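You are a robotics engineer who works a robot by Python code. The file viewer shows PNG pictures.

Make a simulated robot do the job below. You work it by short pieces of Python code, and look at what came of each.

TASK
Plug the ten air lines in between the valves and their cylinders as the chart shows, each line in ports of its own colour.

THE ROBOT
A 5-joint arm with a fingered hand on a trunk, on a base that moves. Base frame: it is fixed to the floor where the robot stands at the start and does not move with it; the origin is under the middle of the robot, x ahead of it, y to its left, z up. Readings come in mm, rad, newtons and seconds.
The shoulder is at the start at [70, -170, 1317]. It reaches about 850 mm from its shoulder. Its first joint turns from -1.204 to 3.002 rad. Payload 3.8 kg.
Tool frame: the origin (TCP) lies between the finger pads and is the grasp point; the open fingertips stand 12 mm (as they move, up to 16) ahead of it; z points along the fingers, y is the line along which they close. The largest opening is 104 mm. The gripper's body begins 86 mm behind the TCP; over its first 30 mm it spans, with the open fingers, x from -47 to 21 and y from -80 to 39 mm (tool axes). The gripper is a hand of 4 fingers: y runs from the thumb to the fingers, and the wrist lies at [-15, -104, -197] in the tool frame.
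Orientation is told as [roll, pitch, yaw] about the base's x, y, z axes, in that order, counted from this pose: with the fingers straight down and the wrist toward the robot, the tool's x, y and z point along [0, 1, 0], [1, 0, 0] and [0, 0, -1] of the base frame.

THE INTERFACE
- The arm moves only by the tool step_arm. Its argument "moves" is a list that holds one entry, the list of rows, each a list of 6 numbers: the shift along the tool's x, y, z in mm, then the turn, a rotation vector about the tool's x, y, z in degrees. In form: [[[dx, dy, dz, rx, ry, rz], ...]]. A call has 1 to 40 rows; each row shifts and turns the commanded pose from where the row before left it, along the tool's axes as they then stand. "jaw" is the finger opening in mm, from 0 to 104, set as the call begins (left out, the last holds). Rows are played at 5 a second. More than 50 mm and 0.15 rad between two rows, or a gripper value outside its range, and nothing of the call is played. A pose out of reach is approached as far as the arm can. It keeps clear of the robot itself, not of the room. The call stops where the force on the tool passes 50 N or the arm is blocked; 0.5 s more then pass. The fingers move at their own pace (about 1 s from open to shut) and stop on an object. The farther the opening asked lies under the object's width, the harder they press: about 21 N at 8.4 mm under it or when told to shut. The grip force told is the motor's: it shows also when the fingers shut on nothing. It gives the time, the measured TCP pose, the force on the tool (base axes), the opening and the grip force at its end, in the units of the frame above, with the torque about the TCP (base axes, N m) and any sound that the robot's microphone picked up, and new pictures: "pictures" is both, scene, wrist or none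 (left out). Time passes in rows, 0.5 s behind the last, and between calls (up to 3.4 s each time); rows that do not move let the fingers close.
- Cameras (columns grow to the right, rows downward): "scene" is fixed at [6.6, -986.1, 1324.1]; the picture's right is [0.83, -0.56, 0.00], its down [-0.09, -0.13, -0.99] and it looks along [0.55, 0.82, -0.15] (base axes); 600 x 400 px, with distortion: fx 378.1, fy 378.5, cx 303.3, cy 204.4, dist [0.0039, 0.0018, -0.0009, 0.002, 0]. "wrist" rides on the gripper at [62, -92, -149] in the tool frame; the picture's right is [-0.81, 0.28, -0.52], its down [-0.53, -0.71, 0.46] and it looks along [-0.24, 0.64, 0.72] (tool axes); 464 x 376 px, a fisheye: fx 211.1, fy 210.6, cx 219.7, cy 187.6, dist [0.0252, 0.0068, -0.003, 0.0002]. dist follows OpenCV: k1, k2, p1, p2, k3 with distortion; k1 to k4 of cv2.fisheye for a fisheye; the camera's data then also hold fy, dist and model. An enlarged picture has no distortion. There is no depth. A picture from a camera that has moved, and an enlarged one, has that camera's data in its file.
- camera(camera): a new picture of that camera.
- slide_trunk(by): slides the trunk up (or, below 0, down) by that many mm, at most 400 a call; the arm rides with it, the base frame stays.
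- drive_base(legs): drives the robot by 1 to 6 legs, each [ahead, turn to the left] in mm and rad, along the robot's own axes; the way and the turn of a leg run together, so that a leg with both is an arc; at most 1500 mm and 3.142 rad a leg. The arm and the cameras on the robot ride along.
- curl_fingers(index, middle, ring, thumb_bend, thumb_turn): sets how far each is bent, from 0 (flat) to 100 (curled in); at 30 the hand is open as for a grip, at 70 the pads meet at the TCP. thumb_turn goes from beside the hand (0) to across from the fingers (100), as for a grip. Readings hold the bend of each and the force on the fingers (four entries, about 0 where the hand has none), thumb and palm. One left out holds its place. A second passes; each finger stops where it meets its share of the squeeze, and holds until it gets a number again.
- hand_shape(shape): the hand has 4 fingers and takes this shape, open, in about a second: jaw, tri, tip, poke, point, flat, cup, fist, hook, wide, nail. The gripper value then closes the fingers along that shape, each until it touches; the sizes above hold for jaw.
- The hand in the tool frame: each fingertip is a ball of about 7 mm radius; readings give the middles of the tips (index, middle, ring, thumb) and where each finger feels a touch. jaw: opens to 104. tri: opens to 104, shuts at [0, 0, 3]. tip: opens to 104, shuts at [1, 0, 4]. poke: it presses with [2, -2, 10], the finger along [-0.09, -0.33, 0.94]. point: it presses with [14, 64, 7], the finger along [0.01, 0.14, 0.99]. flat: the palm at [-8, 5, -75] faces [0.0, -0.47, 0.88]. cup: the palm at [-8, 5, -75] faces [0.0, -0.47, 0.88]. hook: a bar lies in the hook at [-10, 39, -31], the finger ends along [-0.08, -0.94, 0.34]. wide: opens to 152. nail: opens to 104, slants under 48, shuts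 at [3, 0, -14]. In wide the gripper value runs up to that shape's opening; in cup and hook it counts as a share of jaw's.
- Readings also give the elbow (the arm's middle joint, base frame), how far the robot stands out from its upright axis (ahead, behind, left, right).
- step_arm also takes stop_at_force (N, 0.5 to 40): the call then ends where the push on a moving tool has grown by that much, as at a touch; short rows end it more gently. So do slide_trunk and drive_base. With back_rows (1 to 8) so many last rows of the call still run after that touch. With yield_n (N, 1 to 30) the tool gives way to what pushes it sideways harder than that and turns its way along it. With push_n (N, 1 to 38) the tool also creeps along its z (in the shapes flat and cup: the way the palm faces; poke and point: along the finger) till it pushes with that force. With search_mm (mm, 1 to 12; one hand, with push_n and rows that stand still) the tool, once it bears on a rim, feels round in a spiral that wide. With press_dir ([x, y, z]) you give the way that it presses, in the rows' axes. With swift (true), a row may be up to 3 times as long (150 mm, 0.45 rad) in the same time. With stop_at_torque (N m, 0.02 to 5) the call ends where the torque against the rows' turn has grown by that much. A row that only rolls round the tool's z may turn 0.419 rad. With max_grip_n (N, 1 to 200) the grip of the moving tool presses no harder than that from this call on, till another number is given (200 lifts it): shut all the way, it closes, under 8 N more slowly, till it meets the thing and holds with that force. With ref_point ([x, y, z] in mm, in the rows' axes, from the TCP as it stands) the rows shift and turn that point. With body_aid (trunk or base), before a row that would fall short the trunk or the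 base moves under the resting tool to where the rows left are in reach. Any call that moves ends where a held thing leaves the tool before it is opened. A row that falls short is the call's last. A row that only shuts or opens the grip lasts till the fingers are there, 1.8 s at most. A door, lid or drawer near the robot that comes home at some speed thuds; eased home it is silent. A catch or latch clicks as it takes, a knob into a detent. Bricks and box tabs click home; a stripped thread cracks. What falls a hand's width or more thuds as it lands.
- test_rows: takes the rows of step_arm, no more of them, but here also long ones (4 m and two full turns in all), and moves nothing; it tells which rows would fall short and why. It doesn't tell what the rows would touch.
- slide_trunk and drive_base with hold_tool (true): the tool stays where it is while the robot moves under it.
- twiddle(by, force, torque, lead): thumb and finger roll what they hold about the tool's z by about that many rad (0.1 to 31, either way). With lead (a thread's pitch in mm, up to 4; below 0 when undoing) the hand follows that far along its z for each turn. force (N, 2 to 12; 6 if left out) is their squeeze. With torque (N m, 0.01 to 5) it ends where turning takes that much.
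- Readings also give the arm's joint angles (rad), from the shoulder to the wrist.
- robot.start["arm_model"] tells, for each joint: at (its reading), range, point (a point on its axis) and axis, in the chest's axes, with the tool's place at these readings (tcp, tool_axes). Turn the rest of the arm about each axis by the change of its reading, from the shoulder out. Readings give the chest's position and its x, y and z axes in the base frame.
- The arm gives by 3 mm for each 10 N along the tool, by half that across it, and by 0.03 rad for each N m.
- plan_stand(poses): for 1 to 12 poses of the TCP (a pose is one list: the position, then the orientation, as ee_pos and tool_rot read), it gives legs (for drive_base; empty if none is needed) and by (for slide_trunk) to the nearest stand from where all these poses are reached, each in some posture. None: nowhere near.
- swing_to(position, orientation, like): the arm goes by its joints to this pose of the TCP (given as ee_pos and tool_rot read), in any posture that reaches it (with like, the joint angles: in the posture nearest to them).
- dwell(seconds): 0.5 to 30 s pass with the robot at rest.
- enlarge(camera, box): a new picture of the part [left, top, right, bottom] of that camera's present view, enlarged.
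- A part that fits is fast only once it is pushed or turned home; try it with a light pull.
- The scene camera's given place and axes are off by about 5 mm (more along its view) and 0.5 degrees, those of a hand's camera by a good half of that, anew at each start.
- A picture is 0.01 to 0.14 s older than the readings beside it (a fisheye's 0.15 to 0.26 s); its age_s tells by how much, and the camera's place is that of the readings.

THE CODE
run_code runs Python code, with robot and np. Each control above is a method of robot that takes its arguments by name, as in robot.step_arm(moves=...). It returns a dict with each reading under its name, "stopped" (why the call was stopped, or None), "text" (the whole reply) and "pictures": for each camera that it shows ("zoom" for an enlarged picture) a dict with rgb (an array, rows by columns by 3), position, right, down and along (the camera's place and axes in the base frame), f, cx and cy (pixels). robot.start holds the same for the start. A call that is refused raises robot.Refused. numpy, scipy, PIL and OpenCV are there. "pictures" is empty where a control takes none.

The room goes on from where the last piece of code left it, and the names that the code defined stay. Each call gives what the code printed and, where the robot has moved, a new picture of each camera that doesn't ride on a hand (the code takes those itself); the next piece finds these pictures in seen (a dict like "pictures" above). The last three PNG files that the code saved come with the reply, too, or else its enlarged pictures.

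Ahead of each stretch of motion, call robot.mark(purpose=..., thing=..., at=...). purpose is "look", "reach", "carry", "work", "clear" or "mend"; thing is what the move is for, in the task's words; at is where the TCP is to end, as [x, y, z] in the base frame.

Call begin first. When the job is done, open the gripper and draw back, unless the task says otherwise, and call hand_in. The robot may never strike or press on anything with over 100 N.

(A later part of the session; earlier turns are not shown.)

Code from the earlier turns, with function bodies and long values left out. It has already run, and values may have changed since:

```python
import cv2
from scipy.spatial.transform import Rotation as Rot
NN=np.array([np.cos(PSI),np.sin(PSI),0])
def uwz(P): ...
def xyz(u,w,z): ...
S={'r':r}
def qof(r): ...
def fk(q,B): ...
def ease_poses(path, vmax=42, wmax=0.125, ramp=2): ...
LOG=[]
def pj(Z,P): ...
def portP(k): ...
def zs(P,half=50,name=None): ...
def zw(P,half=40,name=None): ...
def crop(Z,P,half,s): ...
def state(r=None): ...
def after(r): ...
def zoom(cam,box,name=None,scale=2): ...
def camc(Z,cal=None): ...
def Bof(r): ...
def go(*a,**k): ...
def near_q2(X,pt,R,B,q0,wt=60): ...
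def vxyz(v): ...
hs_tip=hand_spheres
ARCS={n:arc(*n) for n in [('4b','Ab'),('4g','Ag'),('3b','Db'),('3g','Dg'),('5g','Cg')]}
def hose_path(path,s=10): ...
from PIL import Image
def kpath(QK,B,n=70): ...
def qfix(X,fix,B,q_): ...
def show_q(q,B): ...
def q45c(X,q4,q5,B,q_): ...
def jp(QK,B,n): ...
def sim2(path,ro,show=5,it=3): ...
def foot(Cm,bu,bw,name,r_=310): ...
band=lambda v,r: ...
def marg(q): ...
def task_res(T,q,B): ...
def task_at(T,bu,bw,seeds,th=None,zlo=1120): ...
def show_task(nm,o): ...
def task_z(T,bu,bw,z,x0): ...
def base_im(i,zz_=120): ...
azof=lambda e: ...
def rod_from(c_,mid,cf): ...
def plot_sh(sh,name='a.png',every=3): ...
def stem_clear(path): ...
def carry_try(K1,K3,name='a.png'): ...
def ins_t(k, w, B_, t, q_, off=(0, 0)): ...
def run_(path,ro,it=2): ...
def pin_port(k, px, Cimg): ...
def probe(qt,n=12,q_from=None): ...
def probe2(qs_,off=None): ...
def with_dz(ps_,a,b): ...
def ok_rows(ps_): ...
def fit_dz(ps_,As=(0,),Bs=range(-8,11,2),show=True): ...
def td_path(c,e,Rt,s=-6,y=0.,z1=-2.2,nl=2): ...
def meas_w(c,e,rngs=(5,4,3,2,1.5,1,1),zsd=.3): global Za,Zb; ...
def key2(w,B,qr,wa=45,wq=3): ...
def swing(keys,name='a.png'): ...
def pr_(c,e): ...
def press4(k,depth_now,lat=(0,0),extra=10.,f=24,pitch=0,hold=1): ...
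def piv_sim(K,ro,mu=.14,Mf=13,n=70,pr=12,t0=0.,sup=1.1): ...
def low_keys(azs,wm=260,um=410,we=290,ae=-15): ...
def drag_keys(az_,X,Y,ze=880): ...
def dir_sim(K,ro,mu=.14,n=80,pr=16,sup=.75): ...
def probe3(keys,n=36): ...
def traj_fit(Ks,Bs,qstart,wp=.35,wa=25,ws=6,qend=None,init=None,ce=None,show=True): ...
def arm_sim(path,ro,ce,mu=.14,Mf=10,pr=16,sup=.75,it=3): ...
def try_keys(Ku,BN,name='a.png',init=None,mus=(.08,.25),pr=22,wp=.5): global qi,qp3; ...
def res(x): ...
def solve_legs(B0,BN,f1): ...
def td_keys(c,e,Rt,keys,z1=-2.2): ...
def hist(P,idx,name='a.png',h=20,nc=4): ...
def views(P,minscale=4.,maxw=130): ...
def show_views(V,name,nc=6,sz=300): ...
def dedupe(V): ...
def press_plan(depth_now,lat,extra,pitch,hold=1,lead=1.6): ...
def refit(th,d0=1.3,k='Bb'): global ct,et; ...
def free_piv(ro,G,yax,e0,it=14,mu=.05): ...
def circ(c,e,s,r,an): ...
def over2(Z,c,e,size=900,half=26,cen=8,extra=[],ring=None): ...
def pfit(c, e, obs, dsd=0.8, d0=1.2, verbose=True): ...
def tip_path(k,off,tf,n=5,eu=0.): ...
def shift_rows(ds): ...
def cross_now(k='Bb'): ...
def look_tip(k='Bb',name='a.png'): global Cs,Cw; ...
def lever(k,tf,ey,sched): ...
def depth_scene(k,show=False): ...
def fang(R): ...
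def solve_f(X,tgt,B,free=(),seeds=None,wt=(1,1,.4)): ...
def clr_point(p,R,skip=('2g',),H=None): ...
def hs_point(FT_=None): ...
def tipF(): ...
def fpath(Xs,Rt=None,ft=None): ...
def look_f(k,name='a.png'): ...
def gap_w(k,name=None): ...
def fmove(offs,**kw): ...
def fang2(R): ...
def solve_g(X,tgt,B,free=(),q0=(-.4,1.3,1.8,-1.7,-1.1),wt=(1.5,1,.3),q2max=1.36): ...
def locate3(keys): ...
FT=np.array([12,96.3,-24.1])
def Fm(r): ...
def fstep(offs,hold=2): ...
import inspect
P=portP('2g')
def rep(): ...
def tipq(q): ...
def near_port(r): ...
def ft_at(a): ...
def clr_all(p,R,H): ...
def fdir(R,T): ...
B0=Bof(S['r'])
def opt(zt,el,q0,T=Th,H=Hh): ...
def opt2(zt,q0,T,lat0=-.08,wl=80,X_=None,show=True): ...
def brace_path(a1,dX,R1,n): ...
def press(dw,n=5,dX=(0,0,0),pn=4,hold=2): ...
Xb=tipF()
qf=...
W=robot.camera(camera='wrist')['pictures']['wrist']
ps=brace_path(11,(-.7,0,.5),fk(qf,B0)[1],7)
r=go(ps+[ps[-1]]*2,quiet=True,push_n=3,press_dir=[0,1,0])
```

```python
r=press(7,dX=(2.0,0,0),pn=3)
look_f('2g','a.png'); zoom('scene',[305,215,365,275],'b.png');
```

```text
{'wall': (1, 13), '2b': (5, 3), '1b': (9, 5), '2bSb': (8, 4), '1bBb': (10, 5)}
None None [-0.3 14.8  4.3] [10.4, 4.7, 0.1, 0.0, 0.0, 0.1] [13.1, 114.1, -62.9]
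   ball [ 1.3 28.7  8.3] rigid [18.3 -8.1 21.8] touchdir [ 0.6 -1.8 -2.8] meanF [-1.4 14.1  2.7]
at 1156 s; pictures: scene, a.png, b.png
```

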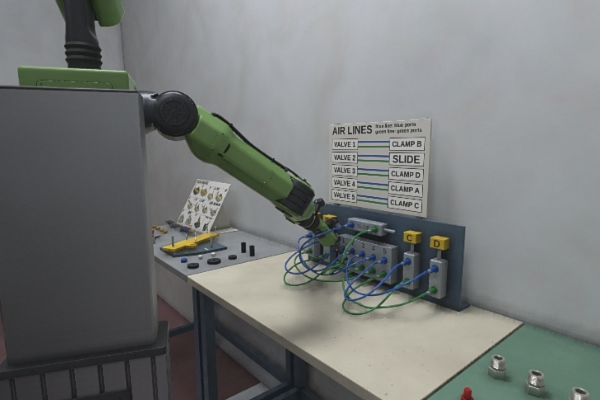

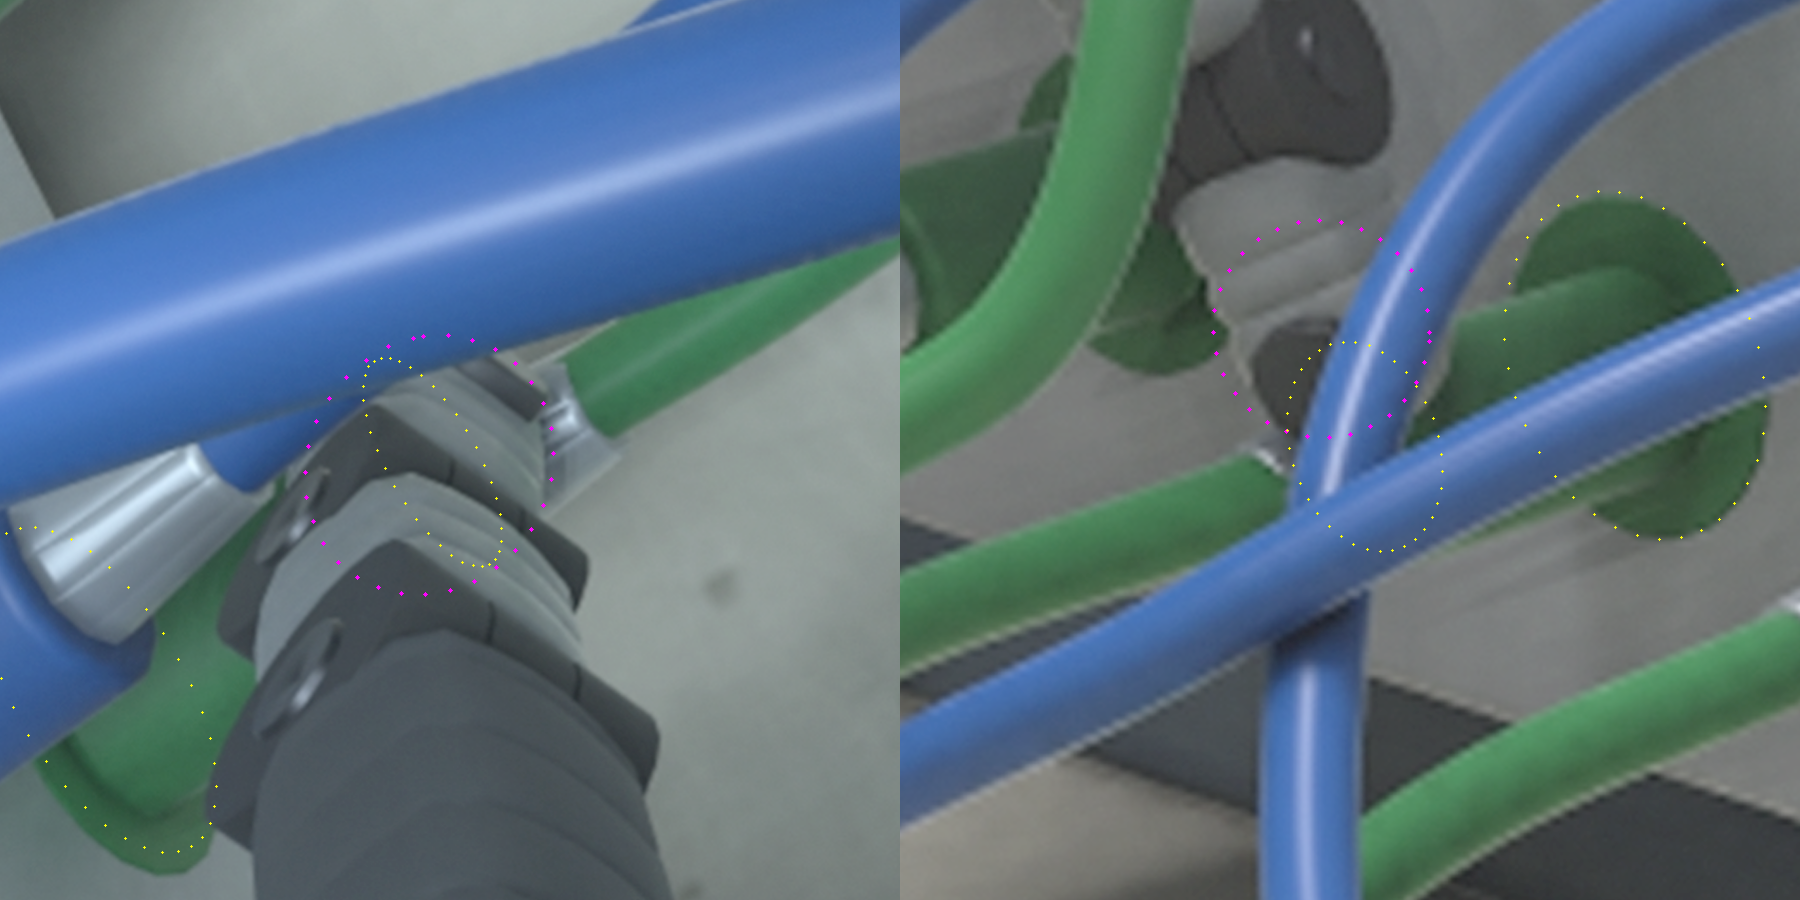

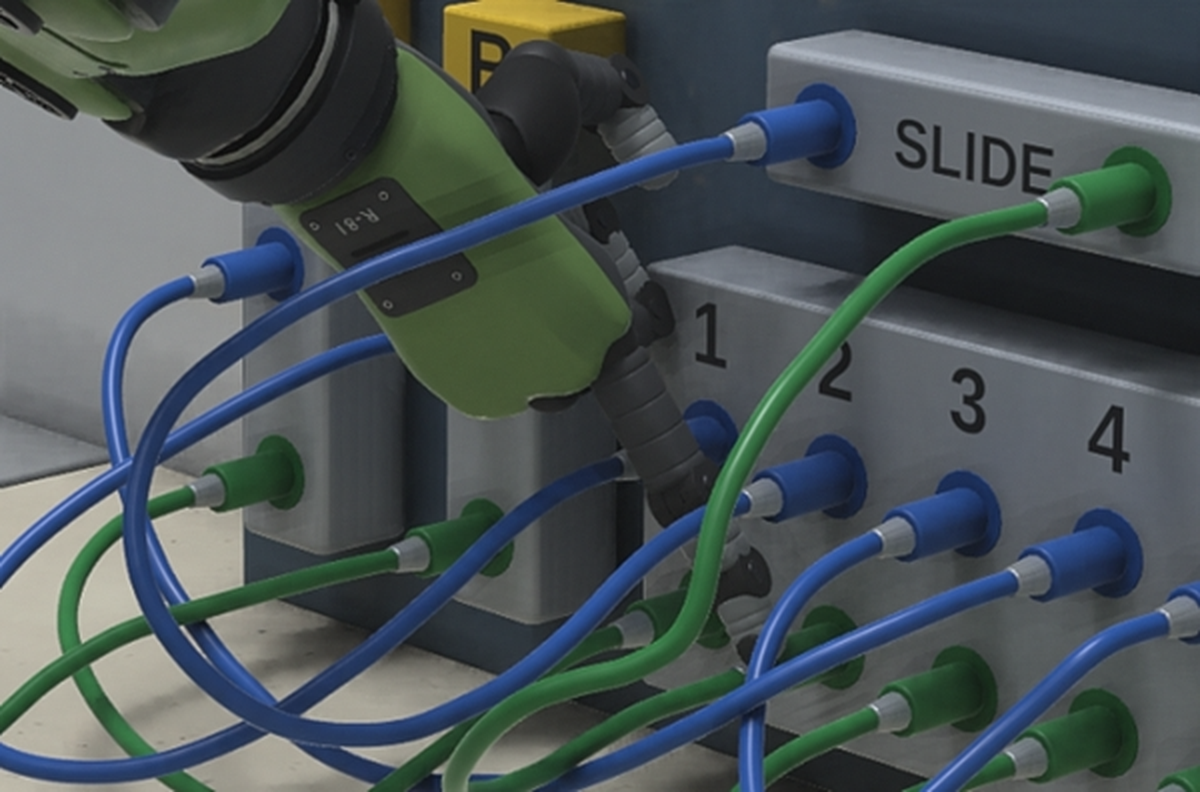

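```python
def front(k,gaps=(0,),half=16,size=600,cam='scene'):
    Pk=portP(k); Xc=Pk-NN*4; Z=zs(Xc,10) if cam=='scene' else zw(Xc,20); o,M=camc(Z); kk=Z['f']/np.linalg.norm(Xc-o); h=int(half*kk); C=crop(Z,Xc,h,size/(2*h))
    im=np.clip((cv2.resize(C['rgb'],(size,size))/255.)**.6*255,0,255).astype(np.uint8).copy(); raw=im.copy()
    for u,v in pj(C,circ(Pk,NN,0,11.6,np.arange(0,6.28,.12))): cv2.circle(im,(int(u),int(v)),1,(255,255,0),-1)
    for g,col in zip(gaps,((255,0,255),(255,80,0),(0,255,255))):
        for u,v in pj(C,circ(Pk,NN,-g,6.9,np.arange(0,6.28,.12))): cv2.circle(im,(int(u),int(v)),1,col,-1)
    return np.vstack([raw,im])
Image.fromarray(np.hstack([front(k,(0,1.5)) for k in ('2g','3g','5g')])).save('a.png')
print(depth_scene('2g')[:2],depth_scene('3g')[:2],depth_scene('5g')[:2])
```

```text
(np.float64(-0.19593124895752645), np.float64(-1.0713923594797734)) (np.float64(-0.15458642575092085), np.float64(-0.22848510512142184)) (np.float64(1.5521738942544925), np.float64(0.023822863575219344))
at 1156 s; pictures: a.png
```

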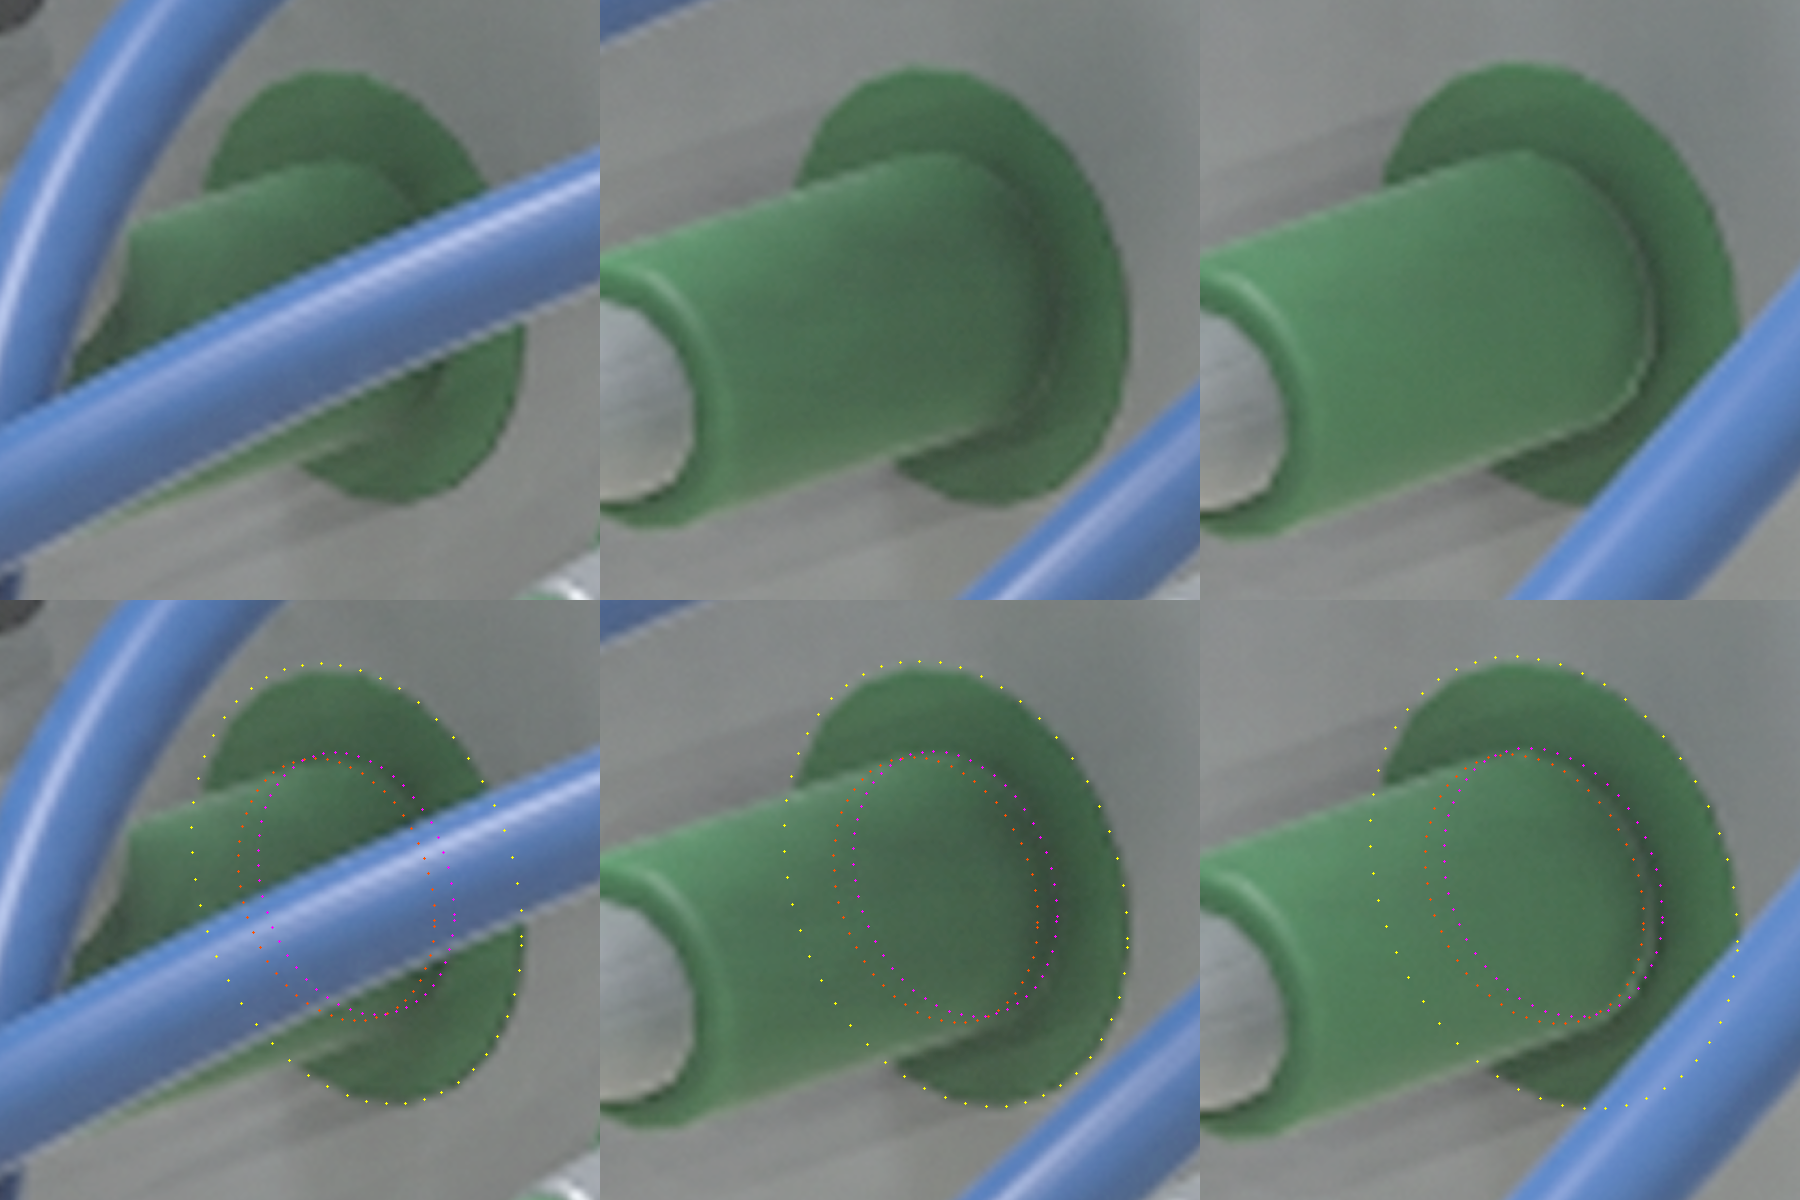

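```python
r=S['r']; B=Bof(r); q=qof(r); p,R=fk(q,B); X0=p+R@FT
Rgoal=fk(np.array([-.31,1.12,1.84,-1.52,-1.9]),B)[1]; rv=Rot.from_matrix(Rgoal@R.T).as_rotvec()
keys=[((18,6,22),0),((18,22,23),.1),((19,38,27),.2),((26,52,50),.4),((34,64,80),.7),((42,78,112),1.)]
QK=[q]
for o,s in keys:
    q=near_q2(P+vxyz(o),FT,Rot.from_rotvec(rv*s).as_matrix()@R,B,q); QK.append(q); pp,RR=fk(q,B)
    for a in (38.5,25,10):
        c=clr_all(pp,RR,hs_point(ft_at(a))); print(o,a,np.round(q,2),'ball',np.round(uwz(pp+RR@ft_at(a))-uwz(P)),{k:(int(v.min()),int(v.argmin())) for k,v in c.items() if v.min()<12})
```

```text
(18, 6, 22) 38.5 [-0.15  0.97  1.38 -1.07 -2.18] ball [18.  6. 22.] {'wall': (-1, 0), '2b': (9, 2), '1b': (5, 4), '1bBb': (7, 4)}
(18, 6, 22) 25 [-0.15  0.97  1.38 -1.07 -2.18] ball [10. 22. 13.] {'2b': (8, 3), '1b': (9, 4), '2bSb': (10, 3), '1bBb': (10, 4)}
(18, 6, 22) 10 [-0.15  0.97  1.38 -1.07 -2.18] ball [ 3. 42.  9.] {'2b': (9, 3), '2bSb': (7, 3), '1bBb': (11, 5)}
(18, 22, 23) 38.5 [-0.2   0.98  1.45 -1.12 -2.13] ball [18. 22. 23.] {'2b': (10, 2), '1b': (9, 3), '1bBb': (7, 4)}
(18, 22, 23) 25 [-0.2   0.98  1.45 -1.12 -2.13] ball [10. 38. 14.] {'2bSb': (10, 3), '1bBb': (9, 4)}
(18, 22, 23) 10 [-0.2   0.98  1.45 -1.12 -2.13] ball [ 3. 58. 10.] {'2bSb': (7, 3), '1bBb': (11, 4)}
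(19, 38, 27) 38.5 [-0.25  1.    1.53 -1.17 -2.08] ball [19. 38. 27.] {'1bBb': (8, 3)}
(19, 38, 27) 25 [-0.25  1.    1.53 -1.17 -2.08] ball [11. 54. 18.] {'2bSb': (10, 2), '1bBb': (9, 4)}
(19, 38, 27) 10 [-0.25  1.    1.53 -1.17 -2.08] ball [ 4. 74. 13.] {'2bSb': (7, 2), '1bBb': (11, 4)}
(26, 52, 50) 38.5 [-0.27  1.03  1.64 -1.28 -2.02] ball [26. 52. 50.] {'1bBb': (9, 0)}
(26, 52, 50) 25 [-0.27  1.03  1.64 -1.28 -2.02] ball [19. 68. 41.] {'2bSb': (11, 0), '1bBb': (11, 1)}
(26, 52, 50) 10 [-0.27  1.03  1.64 -1.28 -2.02] ball [12. 88. 35.] {'2bSb': (7, 0)}
(34, 64, 80) 38.5 [-0.28  1.07  1.74 -1.41 -1.97] ball [34. 64. 80.] {}
(34, 64, 80) 25 [-0.28  1.07  1.74 -1.41 -1.97] ball [27. 80. 70.] {}
(34, 64, 80) 10 [-0.28  1.07  1.74 -1.41 -1.97] ball [ 22. 100.  64.] {}
(42, 78, 112) 38.5 [-0.27  1.1   1.85 -1.54 -1.94] ball [ 42.  78. 112.] {}
(42, 78, 112) 25 [-0.27  1.1   1.85 -1.54 -1.94] ball [ 36.  93. 101.] {}
(42, 78, 112) 10 [-0.27  1.1   1.85 -1.54 -1.94] ball [ 31. 113.  94.] {}
at 1156 s; pictures: none, as the robot has not moved
```

```python
path=kpath(QK[:5],B)
robot.mark(purpose='clear',thing='green plug in valve 2',at=[float(x) for x in path[-1][0]])
ps=ease_poses(path,vmax=9,wmax=.05,ramp=3); print(len(ps))
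r=go(ps); after(r); rep(); state()
Image.fromarray(np.hstack([front(k,(0,1.5)) for k in ('2g','3g','5g')])).save('a.png')
Image.fromarray(np.hstack([front(k,(0,1.5),cam='wrist') for k in ('2g','3g','5g')])).save('b.png')
for k in ('2g','3g','5g'): print(k,np.round(depth_scene(k)[:2],2),gap_w(k))
```

```text
12
t 1159.4 stop: None uwz [ 121.28   26.59 1045.86] F(u,w,z) [ 0.5  -0.05  0.2 ] w 99.2 gf 0.0 q [-0.34  1.1   1.65 -1.24 -1.93] zs 1386.4 {}
   err(u,w,z) [-6.75 -8.91  8.28] deg [ 1.25 -2.05  1.  ] 12 rows
t 1159.4 stop: None uwz [ 121.28   26.59 1045.86] F(u,w,z) [ 0.5  -0.05  0.2 ] w 99.2 gf 0.0 q [-0.34  1.1   1.65 -1.24 -1.93] zs 1386.4 {}
   B [74.855, -115.983, 1.281, 1383.678]
   ball [20.6 38.6 56.7] rigid [20.5 39.  56.7] touchdir None meanF None
   tips [11.9, 96.3, -23.7] [1.8, -16.3, -14.7] ff [0.0, 0.1, 0.1, 0.0, 0.0, 0.0] bend [0.0, 100.0, 100.0, 50.0, 99.0] touch None T [0.0, -0.02, -0.01]
2g [ 0.   -0.66] [2.93 0.66 0.  ]
3g [-0.16 -0.24] [ 0.47 -0.92  0.01]
5g [ 1.55 -0.02] [ 1.03 -0.4  -0.  ]
at 1159 s; pictures: scene, a.png, b.png
```

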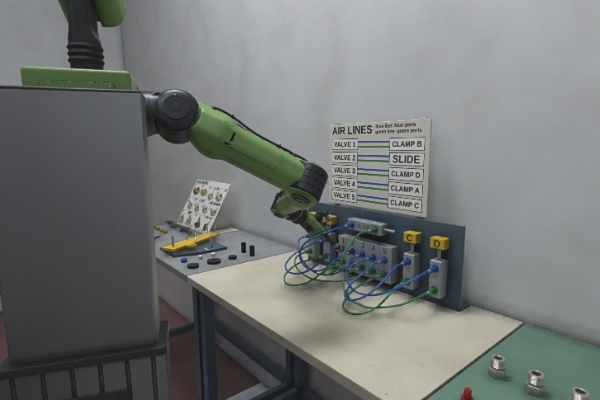

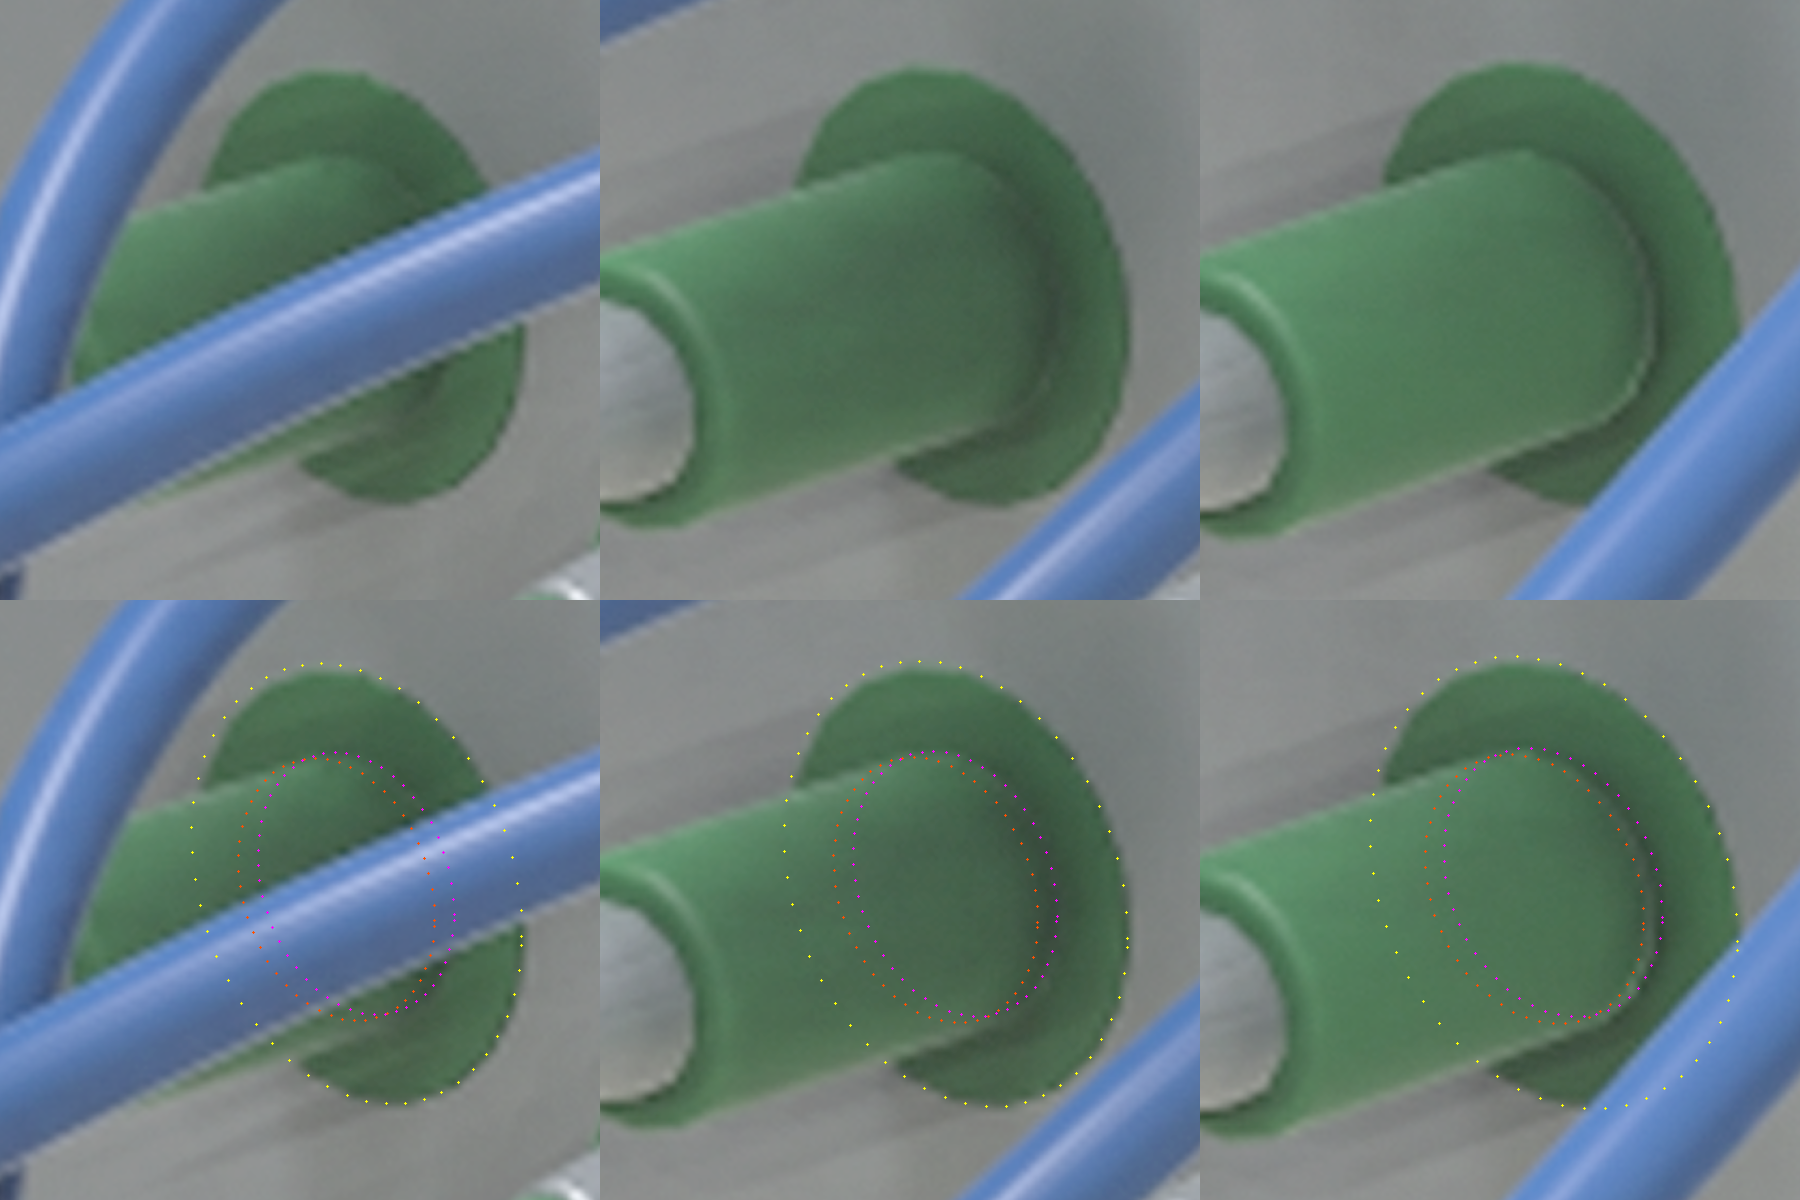

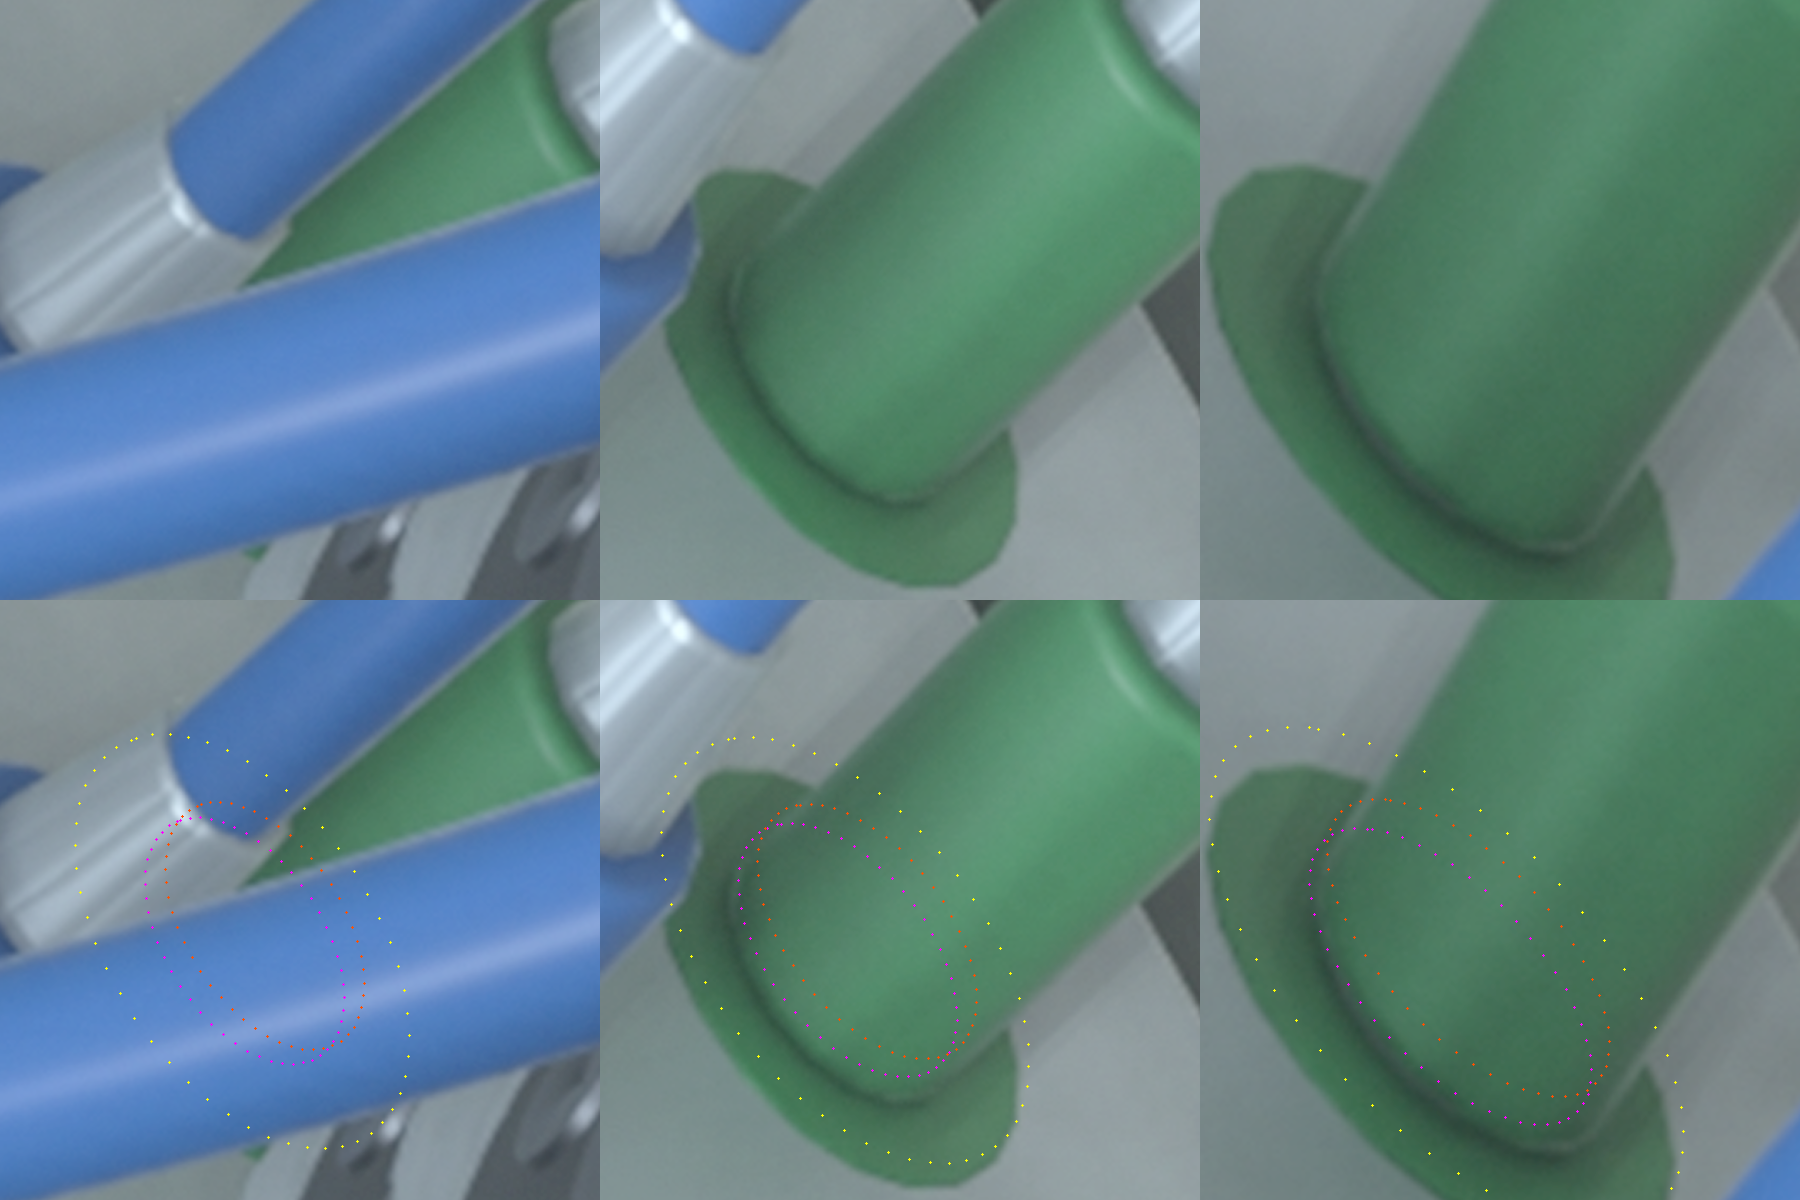

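```python
print([ (round(r['clock']),r.get('heard')) for r in LOG[-30:] if 'heard' in r['text']])
def ov(Z,size=None):
    im=Z['rgb'].copy()
    for n,x in ARCS.items():
        for u,v in pj(Z,np.array([xyz(*a) if False else xyz(a[0],a[1],a[2]) for a in x])):
            if np.isfinite(u) and abs(u)<5000 and abs(v)<5000: cv2.circle(im,(int(u),int(v)),2,(255,255,0) if n[0][1]=='b' else (255,0,255),-1)
    return im
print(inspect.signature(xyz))
Z=zoom('scene',[275,215,455,335]); Image.fromarray(ov(Z)).save('a.png')
Z=zoom('wrist',[20,0,330,250]); Image.fromarray(ov(Z)).save('b.png')
for n,x in ARCS.items():
    if n[0] in ('5b','5g','3b','4b','2g','3g','4g'): print(n,np.round(x[::max(1,len(x)//12)]).astype(int).tolist())
```

```text
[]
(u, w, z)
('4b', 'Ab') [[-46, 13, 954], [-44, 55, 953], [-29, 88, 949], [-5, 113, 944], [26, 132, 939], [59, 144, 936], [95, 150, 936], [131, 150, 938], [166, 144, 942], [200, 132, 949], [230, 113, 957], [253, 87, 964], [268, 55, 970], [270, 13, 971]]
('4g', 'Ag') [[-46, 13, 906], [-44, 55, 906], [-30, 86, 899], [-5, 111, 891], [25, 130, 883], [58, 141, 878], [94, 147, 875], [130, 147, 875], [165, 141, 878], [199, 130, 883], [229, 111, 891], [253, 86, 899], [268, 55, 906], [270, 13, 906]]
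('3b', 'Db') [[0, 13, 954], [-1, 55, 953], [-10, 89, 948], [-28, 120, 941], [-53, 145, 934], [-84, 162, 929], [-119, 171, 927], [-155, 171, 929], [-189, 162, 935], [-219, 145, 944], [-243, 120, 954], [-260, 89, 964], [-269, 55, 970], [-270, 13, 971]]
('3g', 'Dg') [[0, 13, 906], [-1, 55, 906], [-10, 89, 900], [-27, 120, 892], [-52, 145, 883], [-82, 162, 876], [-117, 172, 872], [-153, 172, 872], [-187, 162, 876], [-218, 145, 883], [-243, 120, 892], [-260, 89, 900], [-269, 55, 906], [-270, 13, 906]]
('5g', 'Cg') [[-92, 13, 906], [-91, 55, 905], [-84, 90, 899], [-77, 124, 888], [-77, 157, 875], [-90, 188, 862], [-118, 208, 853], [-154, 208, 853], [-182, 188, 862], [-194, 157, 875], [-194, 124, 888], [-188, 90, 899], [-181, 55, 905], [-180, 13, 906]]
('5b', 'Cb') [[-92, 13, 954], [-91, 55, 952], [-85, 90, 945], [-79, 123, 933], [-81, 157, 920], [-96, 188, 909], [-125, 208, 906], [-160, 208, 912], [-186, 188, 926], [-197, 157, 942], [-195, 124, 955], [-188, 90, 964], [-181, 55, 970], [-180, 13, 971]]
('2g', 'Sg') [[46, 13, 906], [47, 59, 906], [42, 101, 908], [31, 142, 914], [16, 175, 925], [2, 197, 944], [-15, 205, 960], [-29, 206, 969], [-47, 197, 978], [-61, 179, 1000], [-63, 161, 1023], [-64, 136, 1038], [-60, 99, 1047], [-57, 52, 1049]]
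at 1159 s; pictures: a.png, b.png
```

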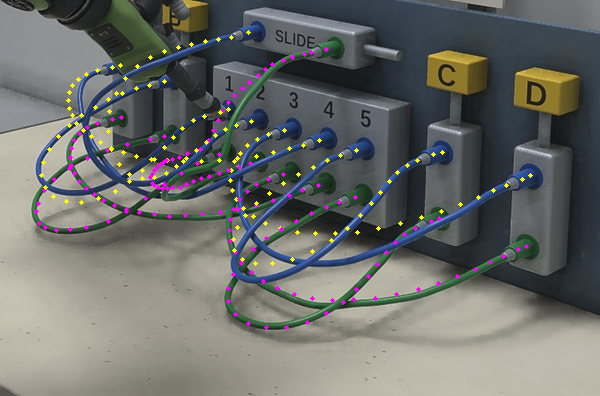

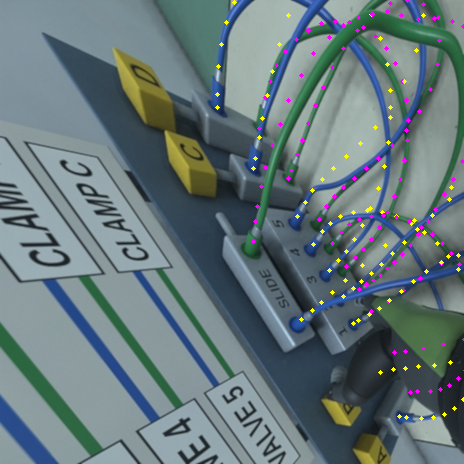

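```python
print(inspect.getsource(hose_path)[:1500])
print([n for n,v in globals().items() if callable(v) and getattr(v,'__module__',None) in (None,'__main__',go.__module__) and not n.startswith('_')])
Zs=zoom('scene',[325,240,425,325]); Zw=zoom('wrist',[60,0,280,170])
print(Zs['rgb'].shape,Zw['rgb'].shape)
Image.fromarray(Zs['rgb']).resize((1200,int(1200*Zs['rgb'].shape[0]/Zs['rgb'].shape[1]))).save('a.png'); Image.fromarray(Zw['rgb']).resize((1200,int(1200*Zw['rgb'].shape[0]/Zw['rgb'].shape[1]))).save('b.png')
print(np.round(hs_tip(10)[21:]).tolist())
```

```text
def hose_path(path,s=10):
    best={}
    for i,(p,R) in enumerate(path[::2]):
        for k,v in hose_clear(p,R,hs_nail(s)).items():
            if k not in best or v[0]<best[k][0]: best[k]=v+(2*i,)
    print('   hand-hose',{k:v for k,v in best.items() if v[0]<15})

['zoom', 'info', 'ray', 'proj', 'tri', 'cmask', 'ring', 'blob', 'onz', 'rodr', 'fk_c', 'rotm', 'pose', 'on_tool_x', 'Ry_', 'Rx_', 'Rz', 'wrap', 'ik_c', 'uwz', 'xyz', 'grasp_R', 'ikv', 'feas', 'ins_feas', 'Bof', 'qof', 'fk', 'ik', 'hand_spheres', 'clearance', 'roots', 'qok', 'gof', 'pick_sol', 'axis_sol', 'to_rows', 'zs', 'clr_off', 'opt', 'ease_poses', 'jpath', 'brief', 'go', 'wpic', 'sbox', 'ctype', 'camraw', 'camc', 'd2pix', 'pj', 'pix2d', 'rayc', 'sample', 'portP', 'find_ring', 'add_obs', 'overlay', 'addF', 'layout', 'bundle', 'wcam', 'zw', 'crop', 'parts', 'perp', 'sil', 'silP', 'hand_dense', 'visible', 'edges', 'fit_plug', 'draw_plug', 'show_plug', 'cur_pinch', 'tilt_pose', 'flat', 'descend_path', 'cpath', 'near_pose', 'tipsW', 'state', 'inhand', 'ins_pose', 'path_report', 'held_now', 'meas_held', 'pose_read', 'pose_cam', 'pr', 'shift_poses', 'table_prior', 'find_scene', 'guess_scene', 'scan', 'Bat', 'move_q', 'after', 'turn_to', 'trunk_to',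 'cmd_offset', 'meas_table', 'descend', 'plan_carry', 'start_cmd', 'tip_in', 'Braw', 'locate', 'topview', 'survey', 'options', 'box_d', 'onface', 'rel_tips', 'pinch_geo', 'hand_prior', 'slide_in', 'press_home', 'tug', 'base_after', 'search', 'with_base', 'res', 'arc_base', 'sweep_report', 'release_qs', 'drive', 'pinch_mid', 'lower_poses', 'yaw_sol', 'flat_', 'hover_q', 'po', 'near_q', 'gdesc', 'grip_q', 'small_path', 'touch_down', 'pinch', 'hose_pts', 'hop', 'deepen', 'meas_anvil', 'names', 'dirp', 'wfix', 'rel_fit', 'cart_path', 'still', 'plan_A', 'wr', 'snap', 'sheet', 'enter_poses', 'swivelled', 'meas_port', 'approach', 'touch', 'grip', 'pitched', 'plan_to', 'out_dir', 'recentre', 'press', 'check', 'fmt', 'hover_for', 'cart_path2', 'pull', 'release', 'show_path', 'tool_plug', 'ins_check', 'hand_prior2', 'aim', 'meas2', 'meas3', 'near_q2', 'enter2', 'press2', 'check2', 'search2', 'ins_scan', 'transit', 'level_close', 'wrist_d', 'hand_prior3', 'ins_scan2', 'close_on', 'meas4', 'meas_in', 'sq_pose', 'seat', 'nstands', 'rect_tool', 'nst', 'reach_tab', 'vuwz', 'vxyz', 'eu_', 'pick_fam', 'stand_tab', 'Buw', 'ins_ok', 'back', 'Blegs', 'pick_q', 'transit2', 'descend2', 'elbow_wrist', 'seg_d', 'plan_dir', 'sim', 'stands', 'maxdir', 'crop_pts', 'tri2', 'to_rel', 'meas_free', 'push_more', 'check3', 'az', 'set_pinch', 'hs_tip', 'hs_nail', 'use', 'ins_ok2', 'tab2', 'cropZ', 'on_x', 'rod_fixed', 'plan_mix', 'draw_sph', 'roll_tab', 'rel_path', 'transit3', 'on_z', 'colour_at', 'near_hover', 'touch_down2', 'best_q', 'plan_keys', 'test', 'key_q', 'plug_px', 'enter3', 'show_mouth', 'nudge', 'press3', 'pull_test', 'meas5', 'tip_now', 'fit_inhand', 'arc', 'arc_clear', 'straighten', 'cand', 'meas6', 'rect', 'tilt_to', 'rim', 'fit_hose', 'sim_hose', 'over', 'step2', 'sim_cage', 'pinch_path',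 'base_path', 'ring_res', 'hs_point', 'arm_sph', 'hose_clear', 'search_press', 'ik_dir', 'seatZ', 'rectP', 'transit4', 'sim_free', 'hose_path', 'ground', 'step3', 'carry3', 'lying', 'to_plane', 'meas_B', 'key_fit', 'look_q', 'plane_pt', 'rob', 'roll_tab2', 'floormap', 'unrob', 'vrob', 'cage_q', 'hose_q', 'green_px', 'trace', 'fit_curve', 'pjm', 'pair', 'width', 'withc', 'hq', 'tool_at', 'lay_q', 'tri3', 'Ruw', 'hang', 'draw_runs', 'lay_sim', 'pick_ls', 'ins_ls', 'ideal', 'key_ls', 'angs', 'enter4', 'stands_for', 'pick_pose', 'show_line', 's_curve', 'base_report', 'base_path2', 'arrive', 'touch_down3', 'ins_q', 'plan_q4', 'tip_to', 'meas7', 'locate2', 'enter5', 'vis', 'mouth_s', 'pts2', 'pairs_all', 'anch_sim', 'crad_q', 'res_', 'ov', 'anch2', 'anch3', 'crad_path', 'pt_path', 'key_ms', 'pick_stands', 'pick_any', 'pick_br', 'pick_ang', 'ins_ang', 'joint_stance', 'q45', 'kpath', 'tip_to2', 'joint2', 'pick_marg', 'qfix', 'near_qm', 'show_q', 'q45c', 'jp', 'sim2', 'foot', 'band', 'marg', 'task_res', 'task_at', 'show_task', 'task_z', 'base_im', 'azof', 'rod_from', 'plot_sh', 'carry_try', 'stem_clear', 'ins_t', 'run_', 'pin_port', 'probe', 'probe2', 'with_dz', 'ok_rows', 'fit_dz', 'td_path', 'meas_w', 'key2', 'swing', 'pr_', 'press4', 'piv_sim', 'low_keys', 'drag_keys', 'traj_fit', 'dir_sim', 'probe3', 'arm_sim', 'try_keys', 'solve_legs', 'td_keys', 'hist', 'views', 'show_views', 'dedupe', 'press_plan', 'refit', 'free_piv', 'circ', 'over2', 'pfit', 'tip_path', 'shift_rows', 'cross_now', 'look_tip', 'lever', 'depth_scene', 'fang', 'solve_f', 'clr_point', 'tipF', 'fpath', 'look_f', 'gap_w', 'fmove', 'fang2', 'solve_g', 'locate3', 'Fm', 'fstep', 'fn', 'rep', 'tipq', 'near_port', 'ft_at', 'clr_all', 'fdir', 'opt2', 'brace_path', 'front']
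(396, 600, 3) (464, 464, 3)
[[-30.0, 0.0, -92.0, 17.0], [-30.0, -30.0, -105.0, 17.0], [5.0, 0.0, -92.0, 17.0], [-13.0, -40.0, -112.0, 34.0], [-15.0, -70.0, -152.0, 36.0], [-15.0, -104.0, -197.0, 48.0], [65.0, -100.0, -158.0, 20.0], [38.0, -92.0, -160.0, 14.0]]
at 1159 s; pictures: a.png, b.png
```

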